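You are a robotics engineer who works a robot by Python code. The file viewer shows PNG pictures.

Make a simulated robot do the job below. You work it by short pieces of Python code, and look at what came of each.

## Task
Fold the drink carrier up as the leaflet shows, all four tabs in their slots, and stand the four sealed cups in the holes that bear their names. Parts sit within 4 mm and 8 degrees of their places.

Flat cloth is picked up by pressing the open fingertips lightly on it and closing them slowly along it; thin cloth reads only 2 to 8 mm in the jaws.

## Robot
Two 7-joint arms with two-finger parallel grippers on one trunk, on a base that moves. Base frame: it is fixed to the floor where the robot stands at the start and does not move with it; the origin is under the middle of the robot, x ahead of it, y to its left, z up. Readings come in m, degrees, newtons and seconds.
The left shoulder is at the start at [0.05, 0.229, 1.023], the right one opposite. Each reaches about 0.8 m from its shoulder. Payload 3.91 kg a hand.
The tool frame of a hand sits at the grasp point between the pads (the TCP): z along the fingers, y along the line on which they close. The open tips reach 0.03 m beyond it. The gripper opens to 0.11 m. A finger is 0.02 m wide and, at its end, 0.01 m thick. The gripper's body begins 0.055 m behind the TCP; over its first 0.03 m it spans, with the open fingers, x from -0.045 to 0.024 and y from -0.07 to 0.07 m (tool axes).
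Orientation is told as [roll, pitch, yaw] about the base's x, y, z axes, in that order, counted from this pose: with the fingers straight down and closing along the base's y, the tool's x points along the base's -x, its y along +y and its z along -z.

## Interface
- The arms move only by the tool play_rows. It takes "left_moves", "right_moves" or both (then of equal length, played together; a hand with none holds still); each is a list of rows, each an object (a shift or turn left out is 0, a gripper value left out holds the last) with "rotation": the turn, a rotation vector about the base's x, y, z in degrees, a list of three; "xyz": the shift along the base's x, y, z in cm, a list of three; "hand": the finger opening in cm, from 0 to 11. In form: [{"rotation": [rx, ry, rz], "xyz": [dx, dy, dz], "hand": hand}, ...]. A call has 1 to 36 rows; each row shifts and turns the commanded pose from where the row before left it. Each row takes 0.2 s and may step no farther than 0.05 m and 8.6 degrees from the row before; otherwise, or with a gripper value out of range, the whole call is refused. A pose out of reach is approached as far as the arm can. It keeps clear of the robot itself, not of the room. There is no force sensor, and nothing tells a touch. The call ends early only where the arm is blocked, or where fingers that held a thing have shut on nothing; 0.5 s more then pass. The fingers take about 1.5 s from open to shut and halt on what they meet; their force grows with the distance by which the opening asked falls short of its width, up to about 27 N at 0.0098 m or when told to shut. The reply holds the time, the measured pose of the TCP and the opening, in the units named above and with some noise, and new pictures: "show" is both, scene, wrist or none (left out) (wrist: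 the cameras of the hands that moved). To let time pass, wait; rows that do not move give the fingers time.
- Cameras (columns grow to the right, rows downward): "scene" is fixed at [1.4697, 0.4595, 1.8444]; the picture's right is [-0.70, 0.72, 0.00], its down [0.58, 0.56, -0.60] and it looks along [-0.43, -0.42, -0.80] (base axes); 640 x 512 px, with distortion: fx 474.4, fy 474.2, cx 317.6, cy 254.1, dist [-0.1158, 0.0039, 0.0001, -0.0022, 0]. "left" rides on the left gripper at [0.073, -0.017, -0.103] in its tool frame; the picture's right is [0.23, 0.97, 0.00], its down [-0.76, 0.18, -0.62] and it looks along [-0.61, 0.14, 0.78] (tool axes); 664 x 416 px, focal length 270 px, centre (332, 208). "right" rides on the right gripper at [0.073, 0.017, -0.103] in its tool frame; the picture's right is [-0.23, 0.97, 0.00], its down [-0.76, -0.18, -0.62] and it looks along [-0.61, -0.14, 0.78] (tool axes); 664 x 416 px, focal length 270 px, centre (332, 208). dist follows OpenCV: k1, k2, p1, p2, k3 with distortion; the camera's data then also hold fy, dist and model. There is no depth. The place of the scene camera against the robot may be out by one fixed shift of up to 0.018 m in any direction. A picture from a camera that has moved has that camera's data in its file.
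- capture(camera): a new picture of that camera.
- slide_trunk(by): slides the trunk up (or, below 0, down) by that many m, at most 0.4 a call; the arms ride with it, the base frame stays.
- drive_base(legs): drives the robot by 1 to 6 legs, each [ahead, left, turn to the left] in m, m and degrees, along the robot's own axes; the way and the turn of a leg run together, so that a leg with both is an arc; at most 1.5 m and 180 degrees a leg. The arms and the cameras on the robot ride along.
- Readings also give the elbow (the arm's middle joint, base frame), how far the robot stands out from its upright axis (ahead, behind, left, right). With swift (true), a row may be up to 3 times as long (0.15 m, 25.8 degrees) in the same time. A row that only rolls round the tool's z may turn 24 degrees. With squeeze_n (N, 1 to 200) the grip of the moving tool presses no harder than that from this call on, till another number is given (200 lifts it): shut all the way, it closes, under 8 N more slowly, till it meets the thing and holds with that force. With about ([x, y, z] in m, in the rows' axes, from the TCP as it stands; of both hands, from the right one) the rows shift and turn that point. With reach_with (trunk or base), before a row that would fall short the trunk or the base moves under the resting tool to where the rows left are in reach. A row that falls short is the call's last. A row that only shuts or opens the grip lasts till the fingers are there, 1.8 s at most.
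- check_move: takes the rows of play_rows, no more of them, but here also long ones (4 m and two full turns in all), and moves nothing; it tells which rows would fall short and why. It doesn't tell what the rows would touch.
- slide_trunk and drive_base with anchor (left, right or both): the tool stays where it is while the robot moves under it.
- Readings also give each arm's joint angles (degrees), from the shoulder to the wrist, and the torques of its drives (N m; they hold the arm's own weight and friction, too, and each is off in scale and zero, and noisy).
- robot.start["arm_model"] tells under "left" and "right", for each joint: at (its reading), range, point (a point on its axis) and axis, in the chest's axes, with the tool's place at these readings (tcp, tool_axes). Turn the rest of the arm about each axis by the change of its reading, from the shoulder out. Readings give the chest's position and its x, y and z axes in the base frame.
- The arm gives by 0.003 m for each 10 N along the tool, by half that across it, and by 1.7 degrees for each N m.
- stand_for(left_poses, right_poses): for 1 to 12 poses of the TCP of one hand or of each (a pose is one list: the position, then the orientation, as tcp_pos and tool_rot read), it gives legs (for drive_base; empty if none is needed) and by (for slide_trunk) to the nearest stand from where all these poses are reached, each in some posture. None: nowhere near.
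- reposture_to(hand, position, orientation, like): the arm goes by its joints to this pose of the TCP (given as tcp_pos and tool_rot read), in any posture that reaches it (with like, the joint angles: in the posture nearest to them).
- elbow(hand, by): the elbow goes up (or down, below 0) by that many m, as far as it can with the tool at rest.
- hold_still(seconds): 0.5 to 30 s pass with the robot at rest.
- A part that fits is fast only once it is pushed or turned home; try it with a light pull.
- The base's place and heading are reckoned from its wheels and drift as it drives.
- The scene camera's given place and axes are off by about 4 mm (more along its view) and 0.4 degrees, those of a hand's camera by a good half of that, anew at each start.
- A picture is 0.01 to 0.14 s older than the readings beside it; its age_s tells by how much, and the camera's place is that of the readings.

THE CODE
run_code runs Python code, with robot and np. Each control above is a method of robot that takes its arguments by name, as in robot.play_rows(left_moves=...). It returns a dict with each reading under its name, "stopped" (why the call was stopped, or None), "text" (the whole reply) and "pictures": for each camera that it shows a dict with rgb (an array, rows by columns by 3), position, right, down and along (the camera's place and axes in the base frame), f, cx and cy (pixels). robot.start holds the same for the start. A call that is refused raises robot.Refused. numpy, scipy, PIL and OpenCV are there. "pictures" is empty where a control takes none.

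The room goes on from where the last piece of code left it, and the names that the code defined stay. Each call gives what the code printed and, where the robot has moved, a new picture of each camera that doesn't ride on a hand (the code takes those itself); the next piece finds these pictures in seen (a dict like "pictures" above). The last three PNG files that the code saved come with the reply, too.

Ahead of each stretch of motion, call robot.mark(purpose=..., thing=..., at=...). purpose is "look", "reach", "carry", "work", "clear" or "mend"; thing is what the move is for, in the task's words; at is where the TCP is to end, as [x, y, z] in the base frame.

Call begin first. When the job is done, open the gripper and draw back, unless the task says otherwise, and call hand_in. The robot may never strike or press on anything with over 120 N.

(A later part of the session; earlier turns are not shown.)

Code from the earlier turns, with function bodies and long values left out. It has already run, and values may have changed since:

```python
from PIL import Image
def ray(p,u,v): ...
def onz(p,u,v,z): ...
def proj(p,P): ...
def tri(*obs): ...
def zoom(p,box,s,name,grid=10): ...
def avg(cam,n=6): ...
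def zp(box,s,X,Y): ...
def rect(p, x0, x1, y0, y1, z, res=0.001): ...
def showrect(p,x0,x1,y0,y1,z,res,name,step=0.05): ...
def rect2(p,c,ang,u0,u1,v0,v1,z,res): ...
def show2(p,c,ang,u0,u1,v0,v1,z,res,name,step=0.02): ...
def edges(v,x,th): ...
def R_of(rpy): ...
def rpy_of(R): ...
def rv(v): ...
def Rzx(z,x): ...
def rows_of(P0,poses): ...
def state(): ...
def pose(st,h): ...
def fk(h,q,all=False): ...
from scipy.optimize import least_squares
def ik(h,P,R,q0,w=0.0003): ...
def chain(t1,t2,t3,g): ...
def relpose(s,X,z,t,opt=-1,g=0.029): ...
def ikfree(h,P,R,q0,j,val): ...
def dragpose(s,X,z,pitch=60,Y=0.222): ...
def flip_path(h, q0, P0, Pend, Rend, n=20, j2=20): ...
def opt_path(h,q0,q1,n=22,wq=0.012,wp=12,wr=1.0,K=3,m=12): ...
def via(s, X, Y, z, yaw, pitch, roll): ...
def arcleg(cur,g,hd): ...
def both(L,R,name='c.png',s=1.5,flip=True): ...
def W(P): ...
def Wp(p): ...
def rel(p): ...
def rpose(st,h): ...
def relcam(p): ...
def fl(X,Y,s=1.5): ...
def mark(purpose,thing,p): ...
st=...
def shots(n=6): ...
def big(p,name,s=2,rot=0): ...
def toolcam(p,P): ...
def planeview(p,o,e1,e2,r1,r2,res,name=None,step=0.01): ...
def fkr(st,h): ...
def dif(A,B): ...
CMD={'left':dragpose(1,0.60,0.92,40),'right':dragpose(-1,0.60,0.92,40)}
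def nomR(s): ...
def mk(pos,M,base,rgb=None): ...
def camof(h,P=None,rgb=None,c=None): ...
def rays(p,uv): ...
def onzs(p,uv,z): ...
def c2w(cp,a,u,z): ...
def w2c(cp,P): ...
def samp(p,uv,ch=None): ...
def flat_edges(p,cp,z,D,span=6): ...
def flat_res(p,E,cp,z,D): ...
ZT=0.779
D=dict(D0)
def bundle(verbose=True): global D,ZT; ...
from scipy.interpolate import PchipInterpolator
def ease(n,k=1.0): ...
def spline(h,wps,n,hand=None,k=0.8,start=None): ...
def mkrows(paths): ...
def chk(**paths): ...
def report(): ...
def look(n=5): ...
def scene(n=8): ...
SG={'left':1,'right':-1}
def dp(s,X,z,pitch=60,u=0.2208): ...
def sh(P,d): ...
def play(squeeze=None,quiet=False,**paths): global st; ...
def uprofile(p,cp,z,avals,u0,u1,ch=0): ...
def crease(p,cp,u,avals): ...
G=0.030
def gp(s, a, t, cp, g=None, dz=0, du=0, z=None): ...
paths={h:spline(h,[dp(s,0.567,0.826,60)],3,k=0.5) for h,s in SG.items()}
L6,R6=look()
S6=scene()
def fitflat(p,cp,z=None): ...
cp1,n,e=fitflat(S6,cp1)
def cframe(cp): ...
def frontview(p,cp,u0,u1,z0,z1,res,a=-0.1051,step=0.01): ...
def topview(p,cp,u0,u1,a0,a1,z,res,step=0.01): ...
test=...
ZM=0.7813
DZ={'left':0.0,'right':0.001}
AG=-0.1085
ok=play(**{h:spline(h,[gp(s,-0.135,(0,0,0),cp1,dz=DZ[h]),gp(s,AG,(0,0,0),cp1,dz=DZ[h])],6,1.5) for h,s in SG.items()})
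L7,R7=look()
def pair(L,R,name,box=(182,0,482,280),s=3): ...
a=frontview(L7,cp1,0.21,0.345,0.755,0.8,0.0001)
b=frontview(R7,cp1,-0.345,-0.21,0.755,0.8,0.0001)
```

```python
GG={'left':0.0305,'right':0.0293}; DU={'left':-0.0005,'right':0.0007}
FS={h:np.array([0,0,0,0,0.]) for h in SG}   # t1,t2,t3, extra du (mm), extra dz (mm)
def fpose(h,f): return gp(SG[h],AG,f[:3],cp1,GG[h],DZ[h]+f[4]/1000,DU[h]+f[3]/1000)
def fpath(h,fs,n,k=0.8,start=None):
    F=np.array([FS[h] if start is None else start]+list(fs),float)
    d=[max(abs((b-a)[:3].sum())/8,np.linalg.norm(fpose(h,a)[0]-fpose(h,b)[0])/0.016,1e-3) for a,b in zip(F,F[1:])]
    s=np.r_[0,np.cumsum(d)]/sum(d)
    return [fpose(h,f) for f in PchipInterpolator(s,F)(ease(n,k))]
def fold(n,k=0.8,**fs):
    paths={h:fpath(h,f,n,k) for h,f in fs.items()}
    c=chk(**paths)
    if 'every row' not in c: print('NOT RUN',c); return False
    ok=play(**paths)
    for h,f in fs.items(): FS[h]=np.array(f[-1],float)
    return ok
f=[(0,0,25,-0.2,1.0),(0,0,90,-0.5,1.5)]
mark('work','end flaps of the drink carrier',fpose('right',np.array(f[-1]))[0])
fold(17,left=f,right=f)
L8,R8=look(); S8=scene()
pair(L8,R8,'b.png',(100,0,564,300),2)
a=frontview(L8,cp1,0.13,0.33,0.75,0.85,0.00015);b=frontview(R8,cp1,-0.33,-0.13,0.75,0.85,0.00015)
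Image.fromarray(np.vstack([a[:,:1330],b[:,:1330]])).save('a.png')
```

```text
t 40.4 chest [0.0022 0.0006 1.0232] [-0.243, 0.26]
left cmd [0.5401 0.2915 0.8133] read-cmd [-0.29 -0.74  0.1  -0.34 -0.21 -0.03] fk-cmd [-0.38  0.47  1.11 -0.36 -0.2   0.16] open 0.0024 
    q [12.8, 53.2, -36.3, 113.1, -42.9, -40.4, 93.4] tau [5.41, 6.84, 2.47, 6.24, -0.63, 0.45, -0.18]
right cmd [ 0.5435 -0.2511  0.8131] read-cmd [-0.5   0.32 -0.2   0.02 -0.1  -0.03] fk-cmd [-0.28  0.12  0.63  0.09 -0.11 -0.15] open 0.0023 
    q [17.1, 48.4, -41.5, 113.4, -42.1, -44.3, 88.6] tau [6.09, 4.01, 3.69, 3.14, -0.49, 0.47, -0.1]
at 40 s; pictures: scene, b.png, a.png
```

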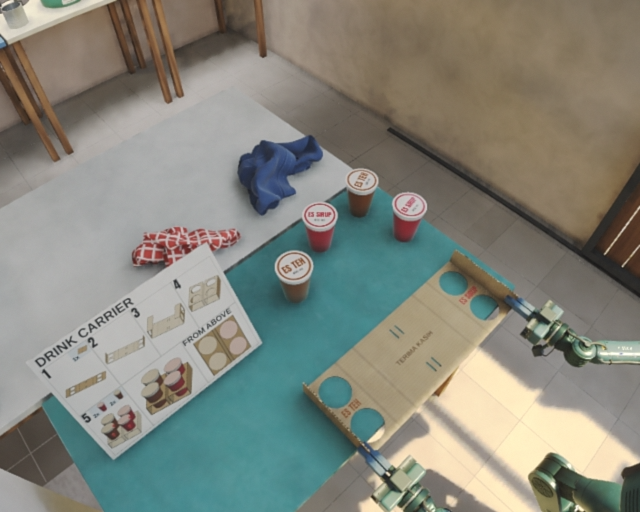

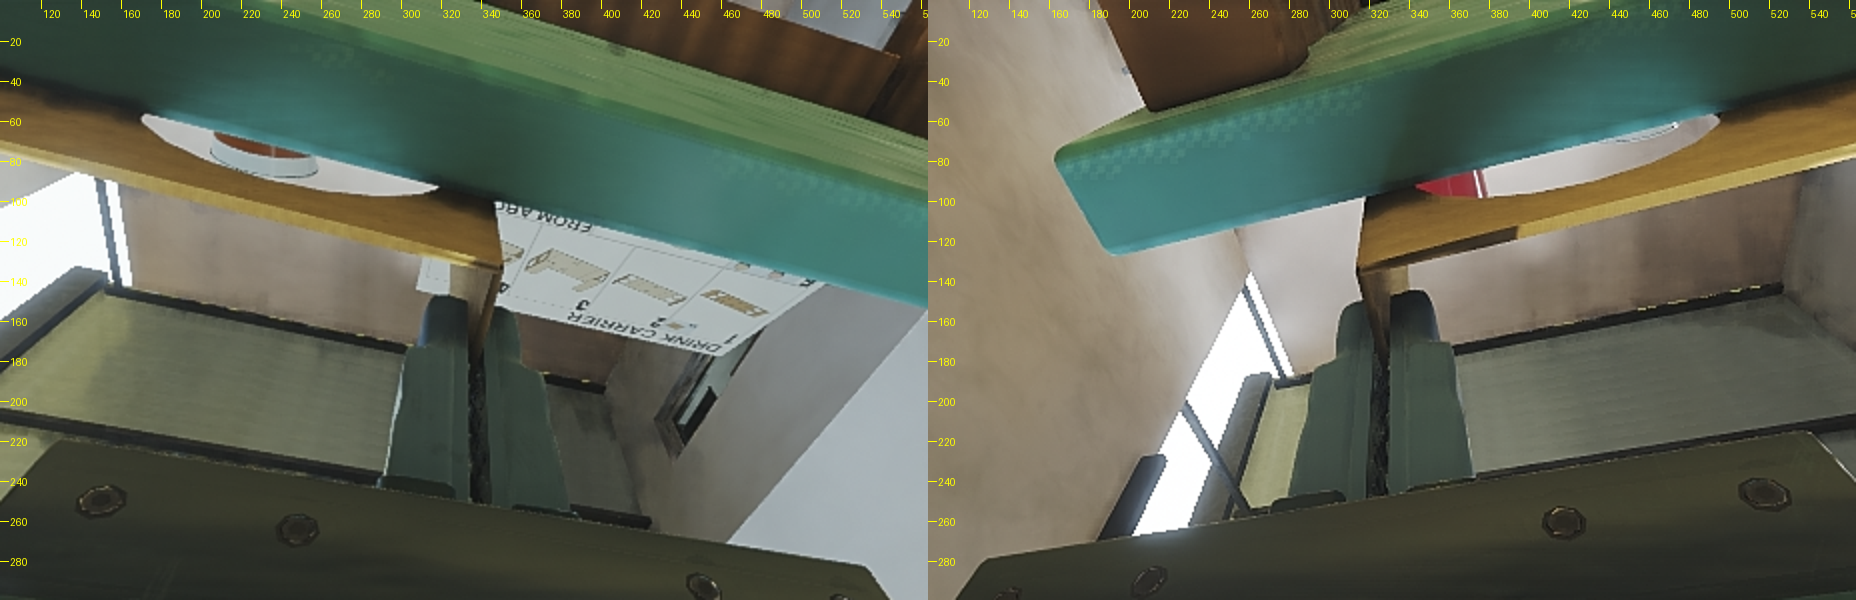

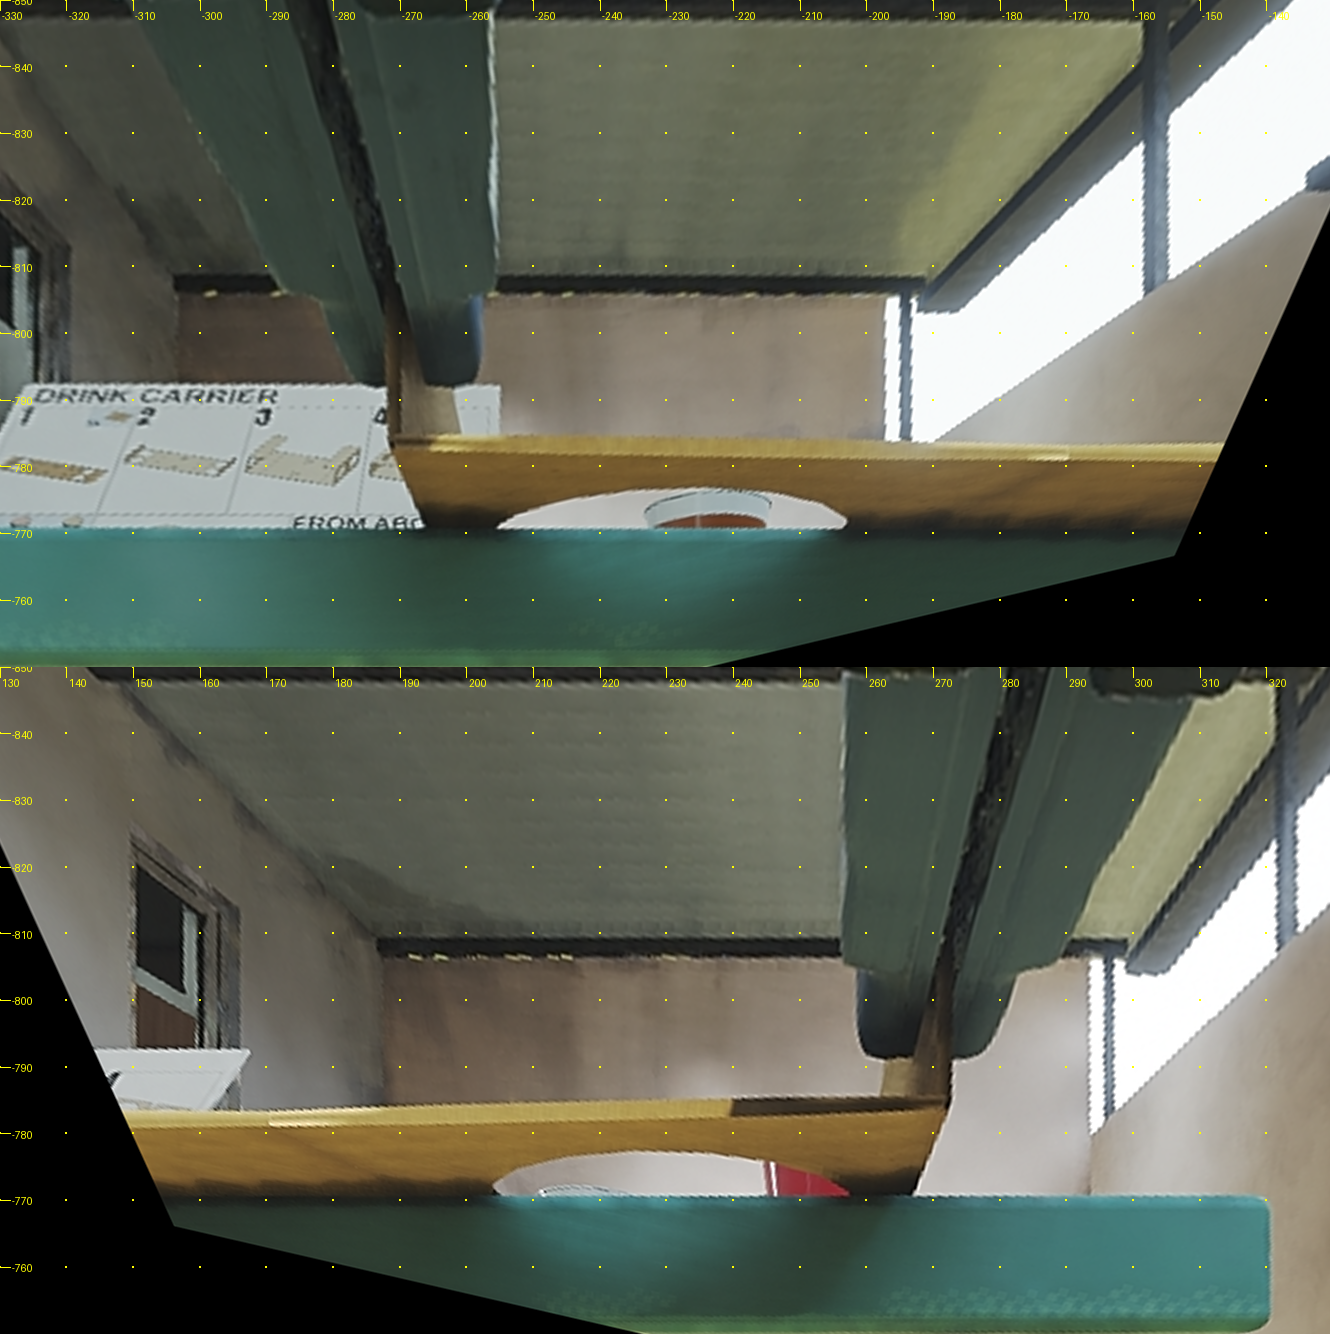

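```python
fa=np.array((0,0,110,-0.5,1.0)); fb=np.array((0,0,90,-0.3,-0.5))
paths={h:fpath(h,[fa],4)+fpath(h,[fb],4,start=fa) for h in SG}
ok=play(**paths)
for h in SG: FS[h]=fb.copy()
if ok: play(right=[CMD['right']+(2.6,)])
L9,R9=look(); S9=scene()
a=frontview(L9,cp1,0.13,0.33,0.75,0.85,0.00015);b=frontview(R9,cp1,-0.33,-0.13,0.75,0.85,0.00015)
Image.fromarray(np.vstack([a[:,:1330],b[:,:1330]])).save('a.png')
```

```text
t 42.4 chest [0.0003 0.0001 1.0234] [-0.243, 0.26]
left cmd [0.5401 0.2917 0.8113] read-cmd [-0.05  0.08  2.3  -0.15 -0.26 -0.13] fk-cmd [-0.46  0.36  0.2  -0.07 -0.18 -0.09] open 0.0023 
    q [12.4, 53.0, -36.1, 112.7, -43.6, -39.8, 93.6] tau [4.23, 7.97, 1.94, 4.26, -0.08, -0.06, -0.29]
right cmd [ 0.5435 -0.2513  0.8111] read-cmd [ 0.37  1.07  0.1   0.28 -0.11 -0.03] fk-cmd [-0.73  0.77 -0.35  0.29 -0.07  0.  ] open 0.0022 
    q [17.4, 48.7, -42.4, 113.1, -42.8, -44.4, 89.9] tau [5.57, 3.98, 5.26, 2.53, -0.5, -0.08, -0.03]
t 43.1 chest [0.0003 0.0001 1.0232] [-0.243, 0.26]
left cmd [0.5401 0.2917 0.8113] read-cmd [-0.15  0.17  2.2  -0.1  -0.39  0.07] fk-cmd [-0.21  0.24  1.4  -0.15 -0.45 -0.06] open 0.0023 
    q [12.4, 52.9, -36.0, 112.7, -43.9, -39.8, 93.8] tau [4.4, 6.67, 2.24, 4.56, -0.27, 0.01, -0.2]
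right cmd [ 0.5435 -0.2513  0.8111] read-cmd [-1.31  0.68 -0.5   0.03  0.2  -0.13] fk-cmd [-0.89 -0.1  -0.71 -0.02  0.2  -0.12] open 0.0268 
    q [17.5, 48.9, -42.5, 113.2, -42.3, -44.6, 89.4] tau [6.64, 4.24, 4.62, 3.34, -0.54, 0.33, 0.01]
at 43 s; pictures: scene, a.png
```

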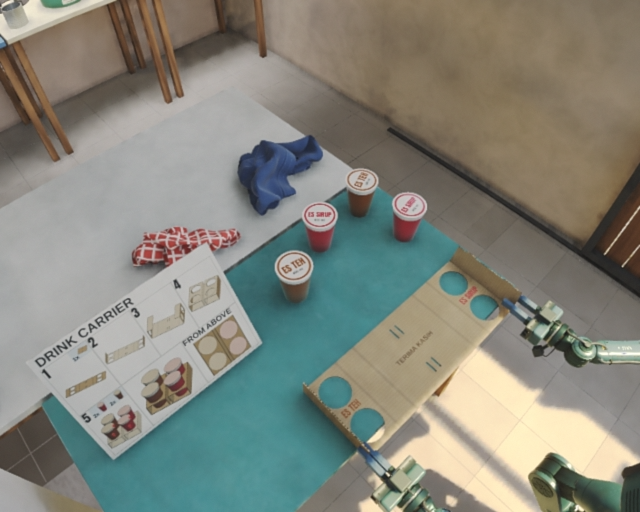

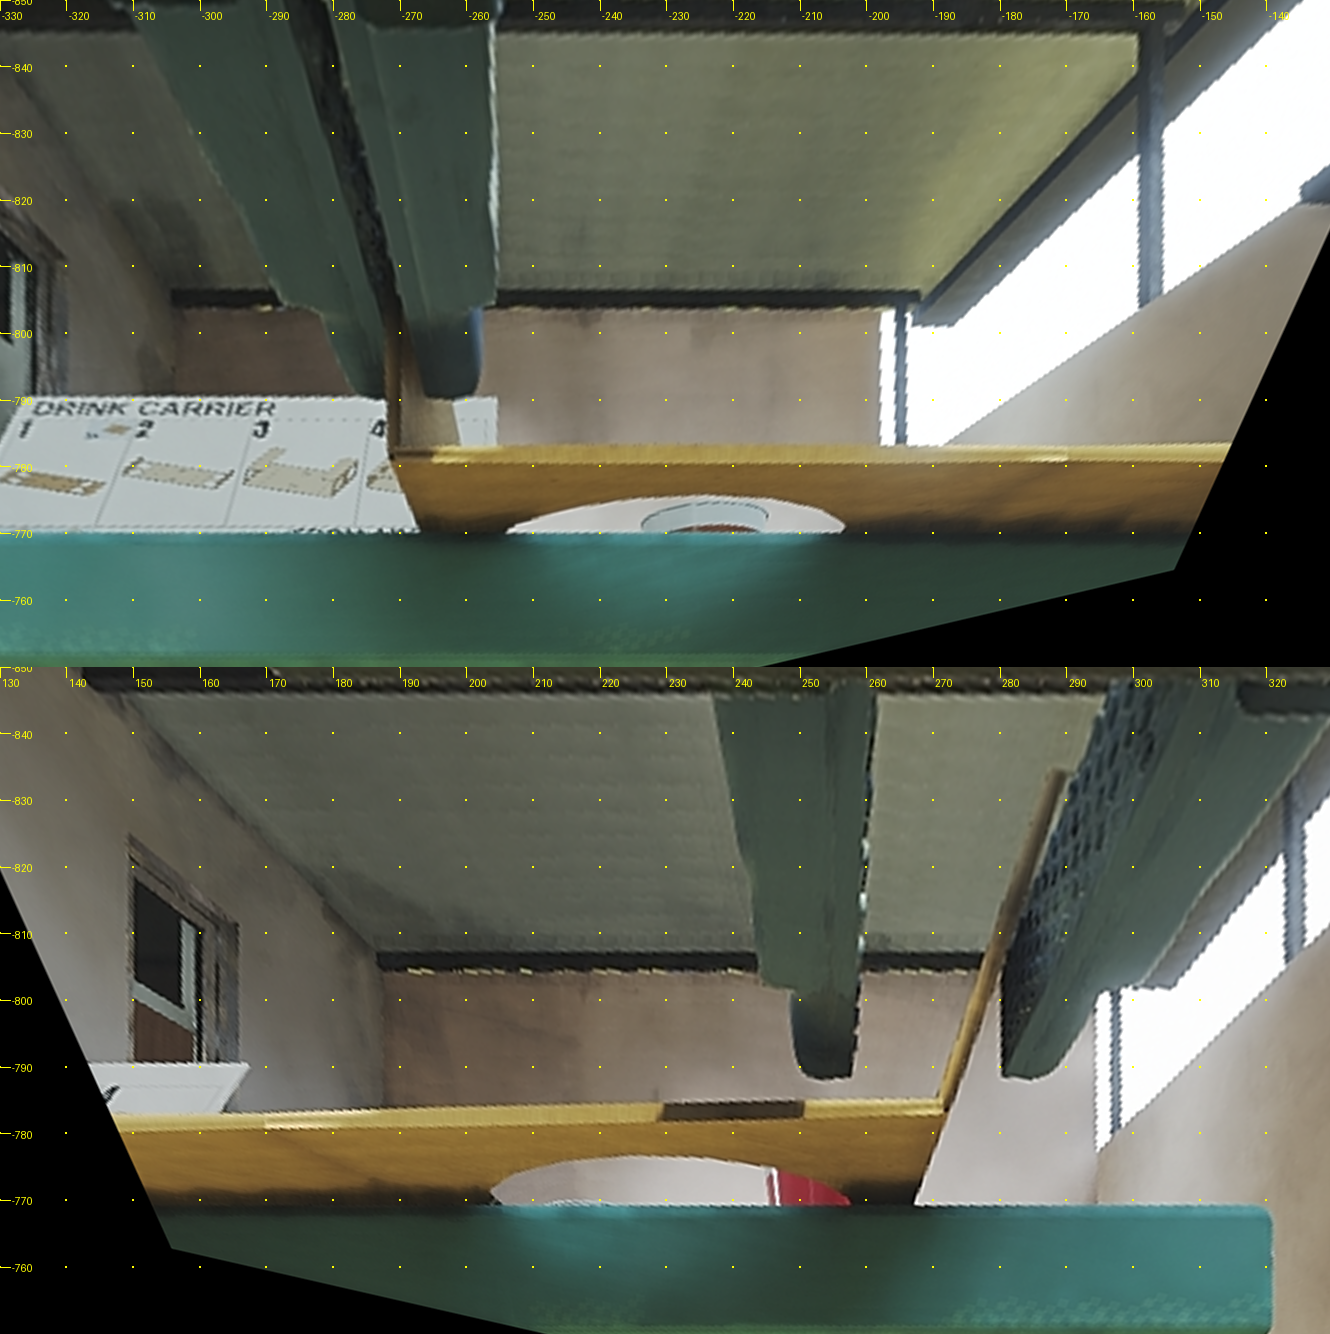

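```python
play(right=[CMD['right']+(0.0,)])
L10,R10=look()
a=frontview(L10,cp1,0.23,0.30,0.765,0.815,0.0001);b=frontview(R10,cp1,-0.30,-0.23,0.765,0.815,0.0001)
Image.fromarray(np.hstack([a[:495],b[:495]])).save('a.png')
for h in SG: print(h,w2c(cp1,fkr(st,h)[0]),fkr(st,h)[0][2])
print(st['chest axes'])
```

```text
t 44.6 chest [0.0003 0.0003 1.0232] [-0.243, 0.26]
left cmd [0.5401 0.2917 0.8113] read-cmd [-0.18  0.57  2.2  -0.07 -0.39 -0.03] fk-cmd [-0.37  0.81  0.25 -0.03 -0.37  0.01] open 0.0023 
    q [12.3, 52.9, -36.0, 112.6, -44.0, -39.8, 93.8] tau [4.1, 6.65, 2.2, 4.76, -0.33, 0.05, -0.16]
right cmd [ 0.5435 -0.2513  0.8111] read-cmd [-1.6   0.46  0.1   0.39  0.09 -0.03] fk-cmd [-0.61  0.99  0.09  0.42  0.06 -0.02] open 0.0023 
    q [17.5, 48.7, -42.4, 113.2, -42.4, -44.5, 89.7] tau [5.32, 5.54, 5.72, 1.76, -0.67, -0.23, -0.11]
left (np.float64(-108.86195919876229), np.float64(271.70973282356493)) 0.8115520551412935
right (np.float64(-109.10384232435698), np.float64(-271.1092156362928)) 0.8111943914207415
[[-0.0584, -0.9983, 0.0005], [0.9983, -0.0584, 0.0], [0.0001, 0.0005, 1.0]]
at 45 s; pictures: scene, a.png
```

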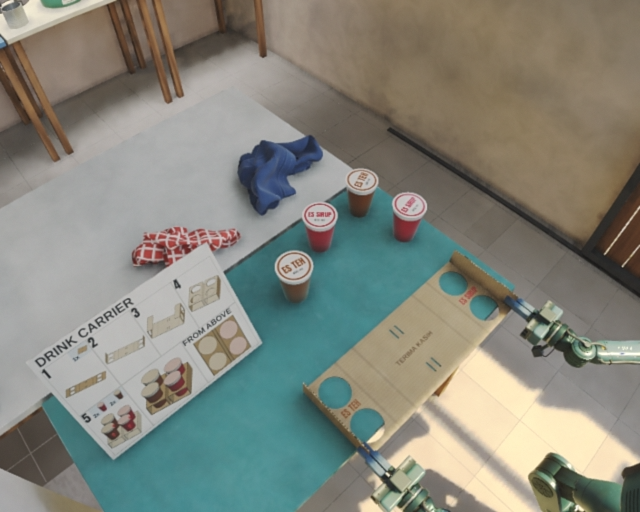

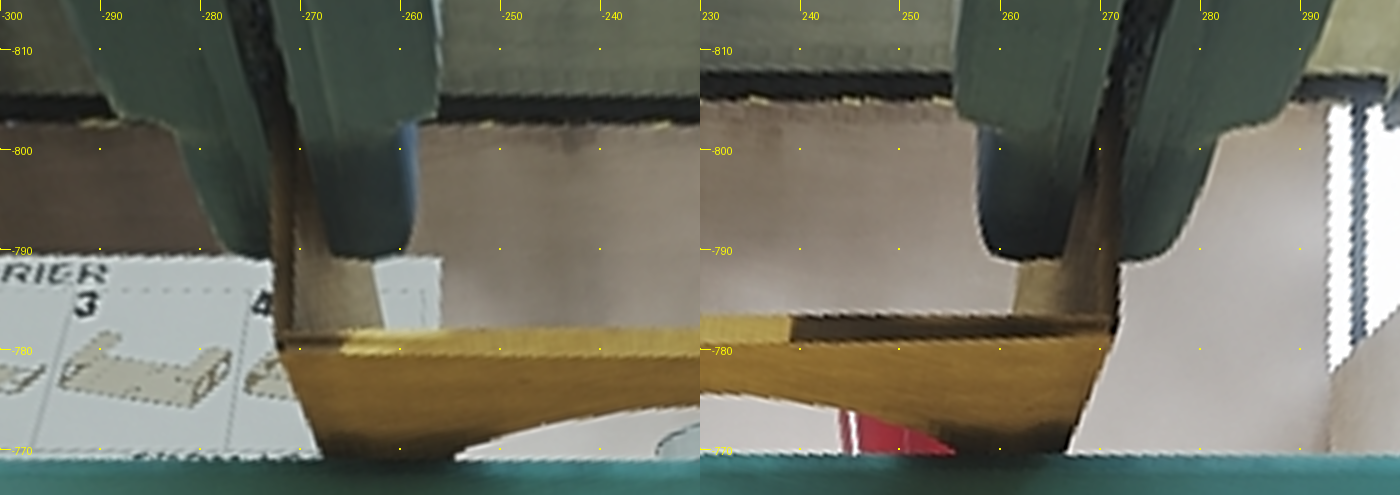

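```python
GG={'left':0.0308,'right':0.0289}
f=[(0,20,90,-0.5,1.2),(0,90,90,0,0.8)]
print(chk(left=[fpose('left',np.array(x)) for x in [(0,45,90,0,1)]+[f[-1]]*4],right=[fpose('right',np.array(x)) for x in [(0,45,90,0,1),f[-1],(30,90,90,0,0),(60,90,90,0,0),(90,90,90,0,0)]]))
mark('work','decks of the drink carrier',fpose('right',np.array(f[-1]))[0])
fold(18,left=f,right=f)
L11,R11=look(); S11=scene()
a=frontview(L11,cp1,0.0,0.24,0.76,0.90,0.0002);b=frontview(R11,cp1,-0.24,0,0.76,0.90,0.0002)
Image.fromarray(np.vstack([a[:,:1195],b[:,:1195]])).save('a.png')
Image.fromarray(topview(S11,cp1,-0.2,0.2,-0.14,0.14,ZT,0.0004,0.02)).save('b.png')
```

```text
every row is in reach
t 48.5 chest [-0.0001  0.0003  1.0218] [-0.243, 0.26]
left cmd [0.5409 0.1592 0.8841] read-cmd [-0.96  1.45  2.2   0.1  -0.2   0.27] fk-cmd [-0.    0.96  2.71  0.08 -0.15  0.26] open 0.0023 
    q [46.7, 44.1, -68.4, 120.6, -29.1, -69.7, -6.1] tau [6.7, 1.99, 2.41, 3.84, -0.42, 0.56, -0.02]
right cmd [ 0.5427 -0.1207  0.8851] read-cmd [-0.34 -0.19  2.    0.1  -0.4  -0.83] fk-cmd [-0.24 -0.57  2.57  0.02 -0.38 -0.59] open 0.0023 
    q [50.3, 37.7, -72.7, 118.1, -29.7, -74.1, -6.5] tau [6.38, 0.96, 3.73, 1.88, -0.27, 0.31, 0.04]
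at 49 s; pictures: scene, a.png, b.png
```

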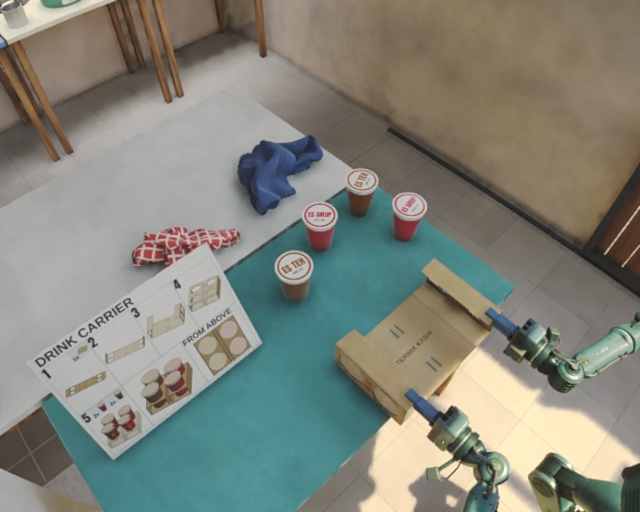

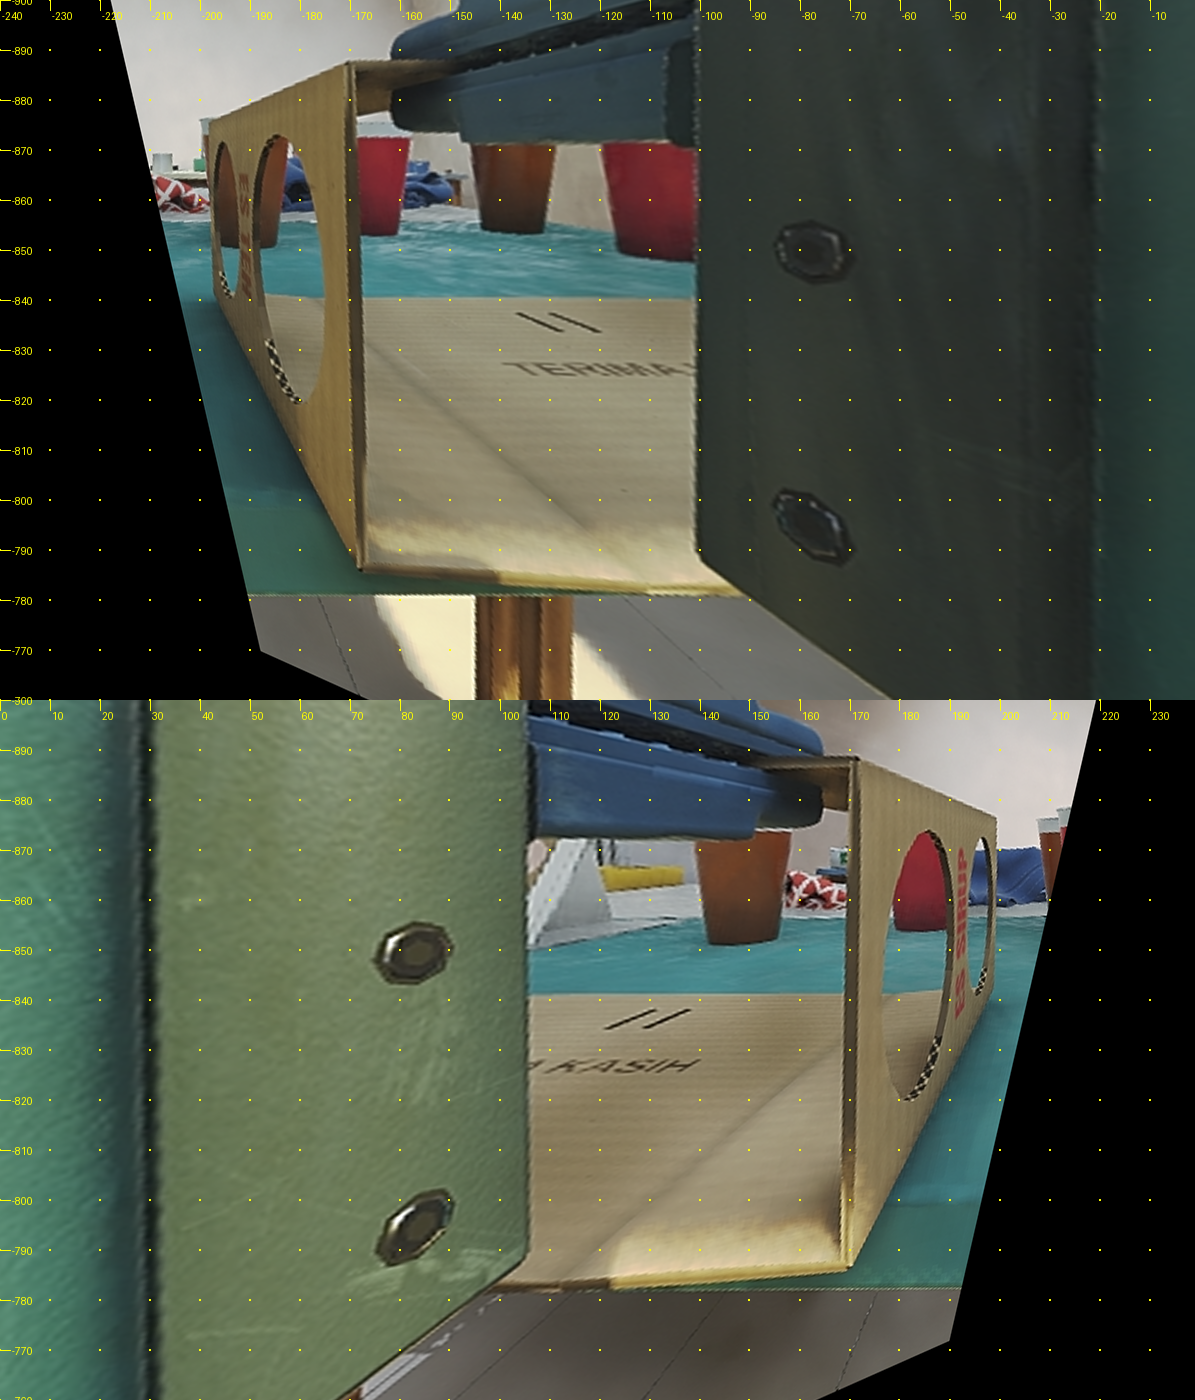

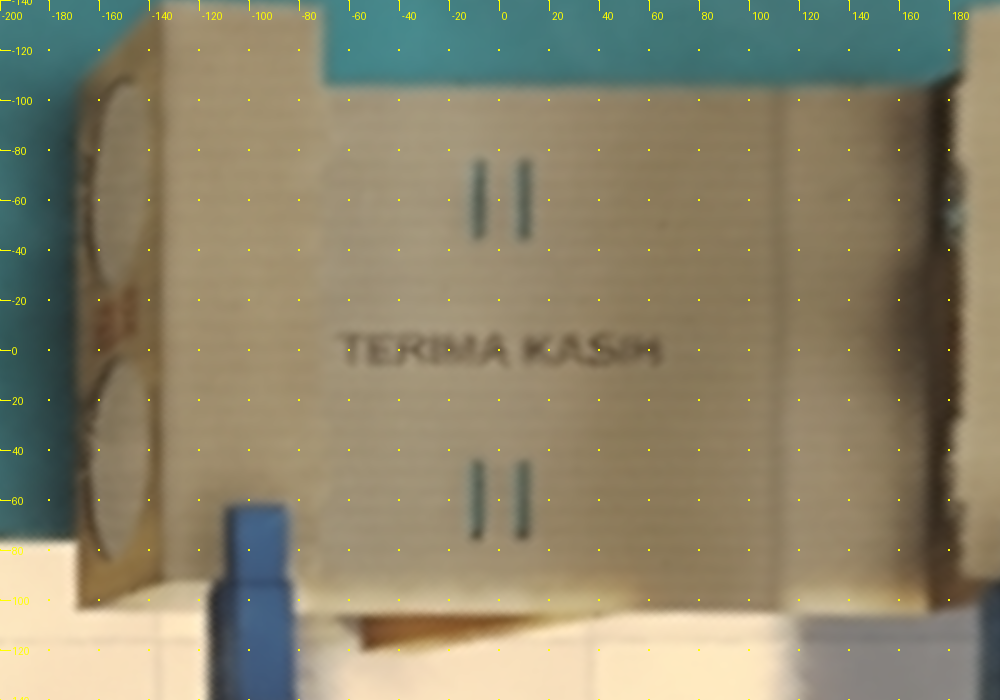

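```python
fl_=np.array((0,90,90,0,-2.5)); fr_=np.array((83,90,90,0,0))
mark('work','ES SIRUP side of the drink carrier',fpose('right',np.array((90,90,90,0,0)))[0])
pl=fpath('left',[fl_],3); pl+=[pl[-1]]*15
pr=fpath('right',[fr_],18)
print(chk(left=pl,right=pr))
play(left=pl,right=pr); FS['left']=fl_;FS['right']=fr_
L12,R12=look(); S12=scene()
big(L12,'a.png',2,1); big(R12,'b.png',2)
Image.fromarray(topview(S12,cp1,-0.2,0.2,-0.14,0.14,ZT,0.0004,0.02)).save('c.png')
```

```text
every row is in reach
t 52.4 chest [0.0004 0.0001 1.0242] [-0.243, 0.26]
left cmd [0.5409 0.1592 0.8808] read-cmd [-0.55 -0.43  2.6   0.3  -0.2   0.07] fk-cmd [-0.02 -0.3   1.04  0.25 -0.19  0.07] open 0.0023 
    q [46.2, 43.9, -68.7, 120.1, -30.0, -69.3, -5.7] tau [6.2, 1.93, 2.27, 3.56, 0.04, 0.05, -0.08]
right cmd [0.5419 0.0065 0.8241] read-cmd [-1.05 -0.1  -0.71  0.08 -0.52 -0.26] fk-cmd [-0.27  0.13 -1.75  0.04 -0.51 -0.08] open 0.0023 
    q [65.4, 14.1, -100.6, 97.7, -27.3, -88.6, -70.8] tau [9.39, -0.06, 5.76, 1.29, -0.45, -0.19, -0.08]
at 52 s; pictures: scene, a.png, b.png, c.png
```

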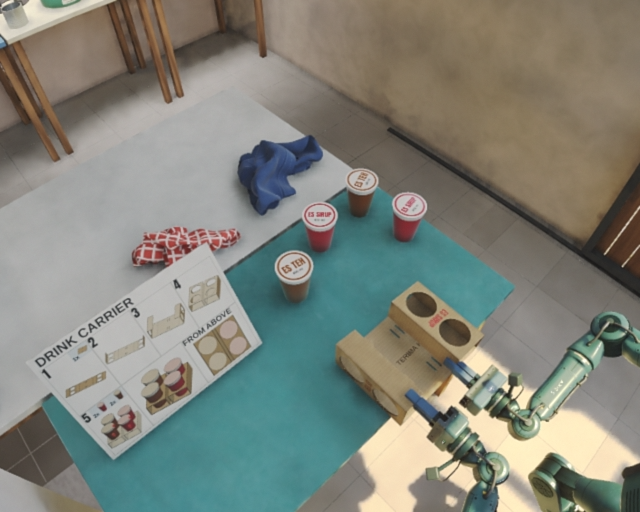

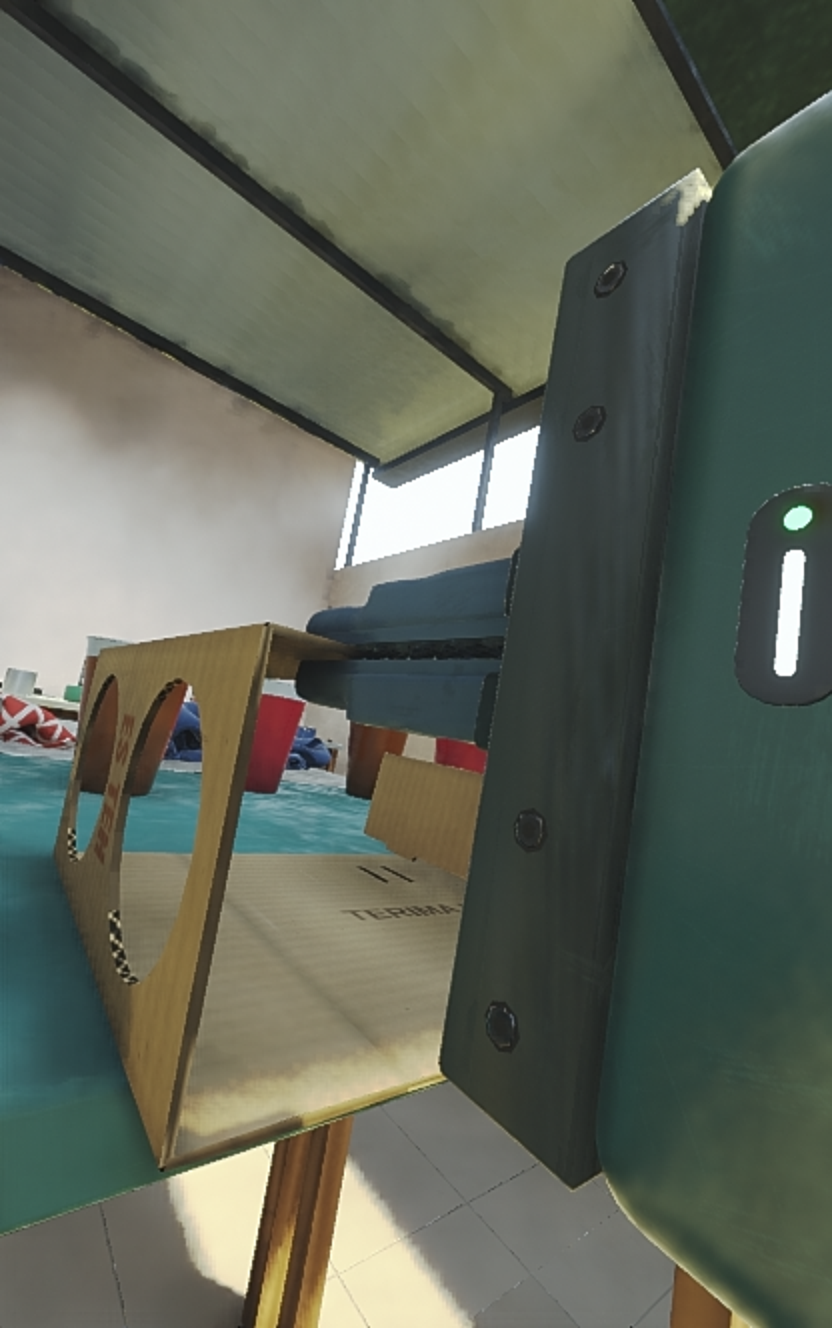

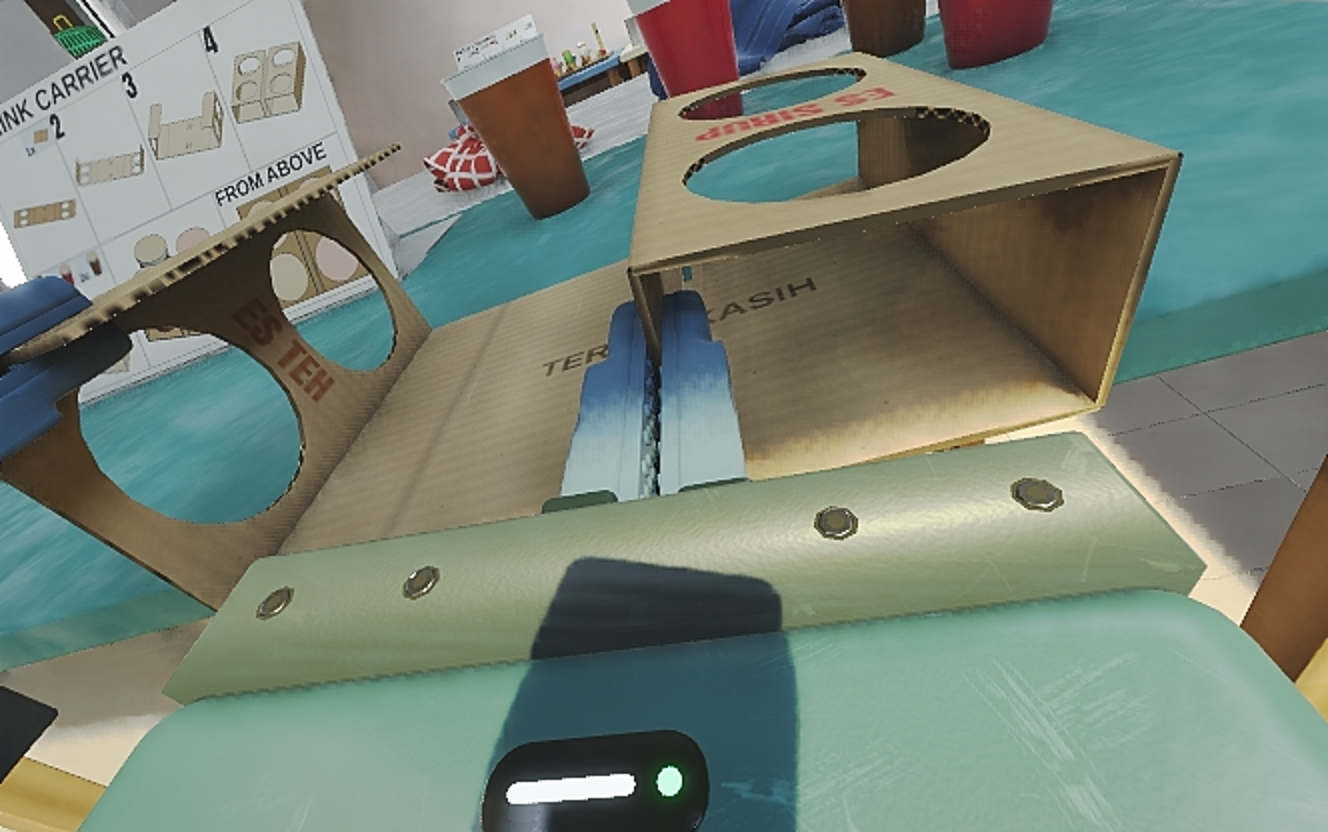

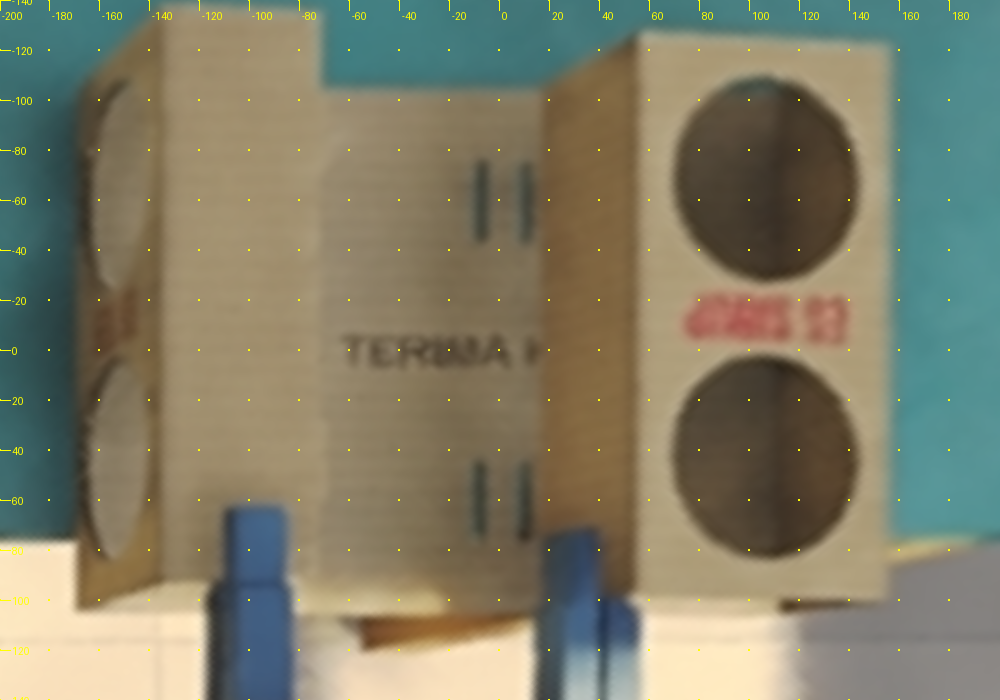

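```python
Image.fromarray(frontview(R12,cp1,-0.14,0.03,0.765,0.865,0.000125)).save('a.png')
a=topview(R12,cp1,-0.04,0.04,0.0,0.12,0.783,0.0002);b=topview(L12,cp1,-0.04,0.04,0.0,0.12,0.7825,0.0002);c=topview(S12,cp1,-0.04,0.04,0.0,0.12,ZT,0.0002)
Image.fromarray(np.hstack([a,b,c])).save('b.png')
z1=np.array(zoom(R12,(305,120,365,180),12,'c.png'));z2=np.array(zoom(L12,(200,170,260,230),12,'c.png'))
Image.fromarray(np.hstack([z1,np.rot90(z2)])).save('c.png')
print([crease(S12,cp1,u,av) for u in (7,) for av in (np.arange(52,68),-np.arange(52,68))],[crease(S11,cp1,u,av) for u in (8,) for av in (np.arange(52,68),-np.arange(52,68))],[crease(S6,cp1,u,av) for u in (8,) for av in (np.arange(52,68),-np.arange(52,68))])
def tabs(h,P):
    out=[]
    for a in (-0.06,0.06):
        p=P[0]+P[1]@np.array([-(0.0597-GG[h]),0,a-AG]); out.append(np.r_[w2c(cp1,p),p[2]*1000].round(1))
    return out
print(tabs('right',fkr(st,'right')),tabs('right',CMD['right']),tabs('right',fpose('right',np.array((90,90,90,0,0)))), w2c(cp1,R12['position']),R12['position'])
```

```text
[7.7, 8.3] [8.6, 9.0] [9.4, 9.3]
[array([-60. , -10.4, 792.2]), array([ 60. , -10.6, 793.3])] [array([-60. , -10.5, 793.5]), array([ 60. , -10.5, 793.5])] [array([-60. ,  -9.9, 781.1]), array([ 60. ,  -9.9, 781.1])] (np.float64(-210.9934800448899), np.float64(-39.42297526459641)) [ 0.4395 -0.0193  0.8909]
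at 52 s; pictures: a.png, b.png, c.png
```

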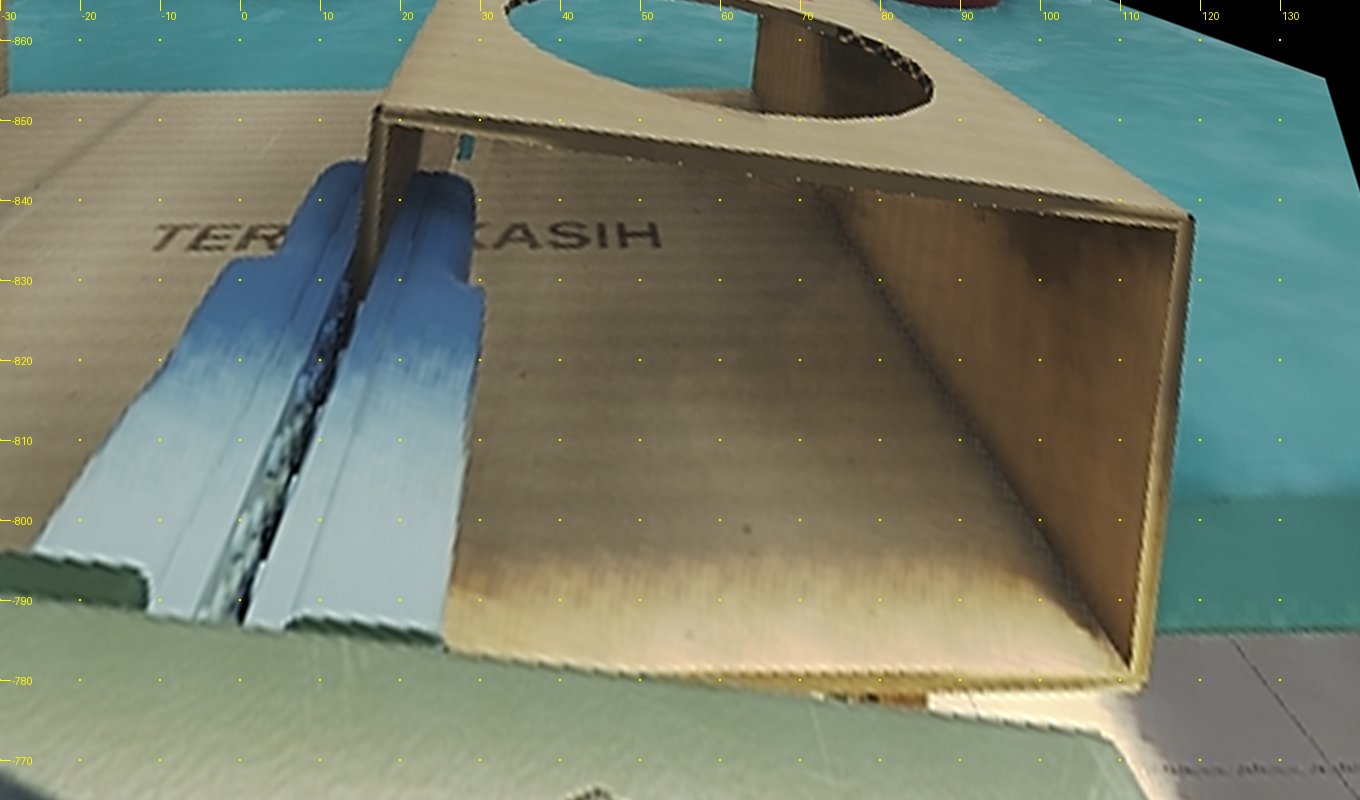

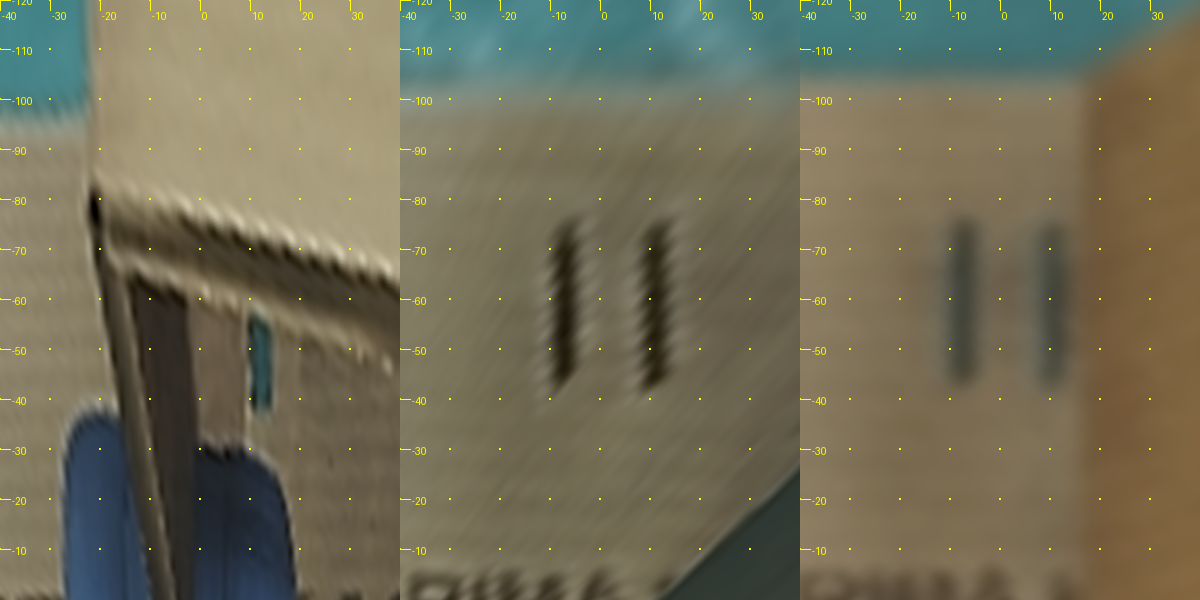

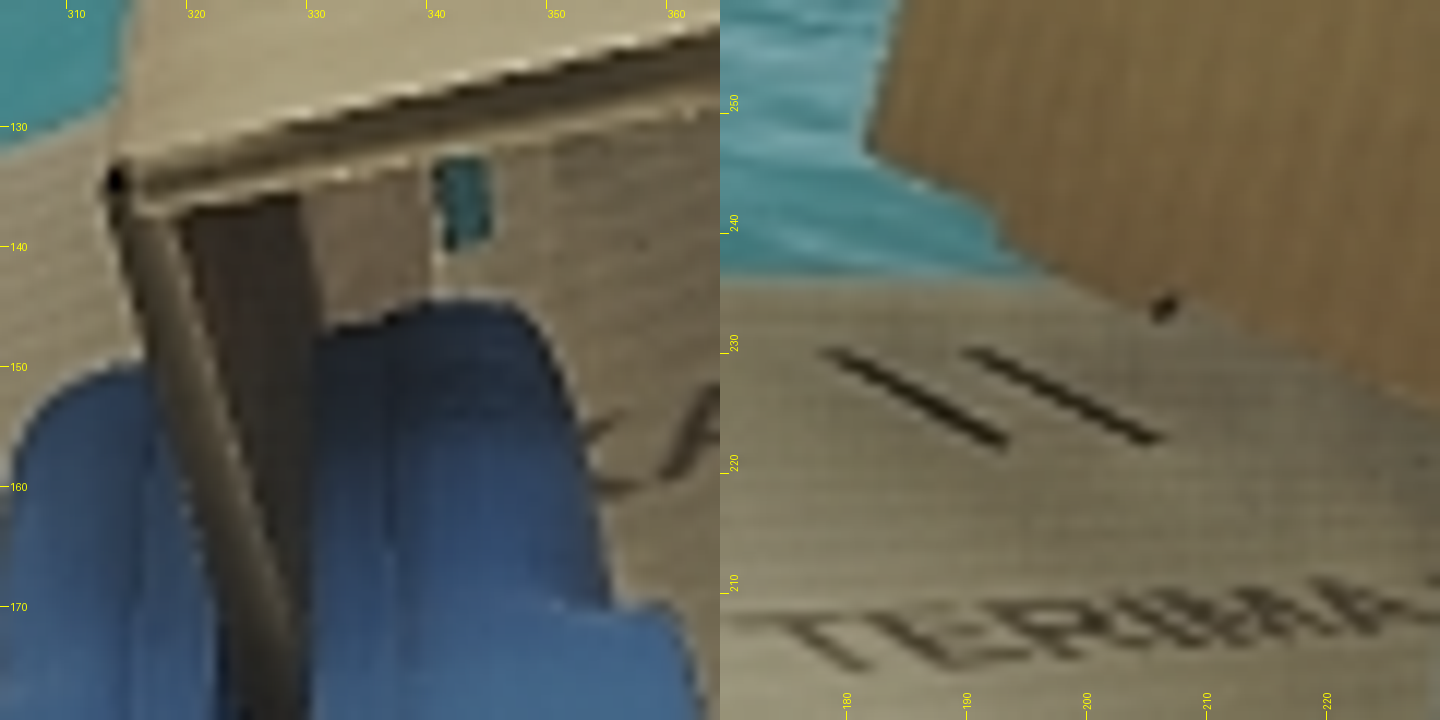

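```python
fold(4,right=[(90,90,90,1.5,2.6)])
def inspect(h):
    global Lx,Rx,Sx
    Lx,Rx=look(); Sx=scene(); s=SG[h]; own=Rx if h=='right' else Lx
    Image.fromarray(frontview(own,cp1,*sorted((s*0.14,-s*0.03)),0.765,0.865,0.000125)).save('a.png')
    Image.fromarray(np.hstack([topview(p,cp1,-0.04,0.04,0.0,0.12,0.7815,0.0002) for p in (Rx,Lx,Sx)])).save('b.png')
    print(tabs(h,fkr(st,h)),'tcp',w2c(cp1,fkr(st,h)[0]),fkr(st,h)[0][2],'cam',w2c(cp1,own['position']),own['position'][2])
inspect('right')
z1=np.array(zoom(Sx,(375,310,435,370),12,'c.png'));z2=np.array(zoom(Lx,(200,170,260,230),12,'c.png'))
Image.fromarray(np.hstack([z1,np.rot90(z2)])).save('c.png')
```

```text
t 53.6 chest [0.0004 0.0001 1.0238] [-0.243, 0.26]
left cmd [0.5409 0.1592 0.8808] read-cmd [-0.64 -0.53  2.5   0.3  -0.3   0.07] fk-cmd [ 0.07  0.49  0.96  0.32 -0.19  0.15] open 0.0023 
    q [46.2, 44.0, -68.7, 120.1, -30.0, -69.3, -5.7] tau [5.88, 2.32, 2.39, 3.62, -0.21, 0.14, -0.02]
right cmd [0.5419 0.0094 0.8145] read-cmd [ 0.34 -0.68 -0.4   0.34 -0.5  -0.33] fk-cmd [-0.22 -0.06 -1.06  0.33 -0.55 -0.2 ] open 0.0023 
    q [66.8, 12.8, -103.7, 96.1, -26.1, -89.5, -74.6] tau [8.84, -0.91, 5.43, 0.82, -0.66, -0.37, 0.0]
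[array([-59.9, -11.5, 783.1]), array([ 60.1, -11.9, 784.3])] tcp (np.float64(-108.72235473695534), np.float64(-11.459187051557057)) 0.8134362270465507 cam (np.float64(-211.03960361227973), np.float64(-28.241877275743775)) 0.8844473941320419
at 54 s; pictures: scene, a.png, b.png, c.png
```

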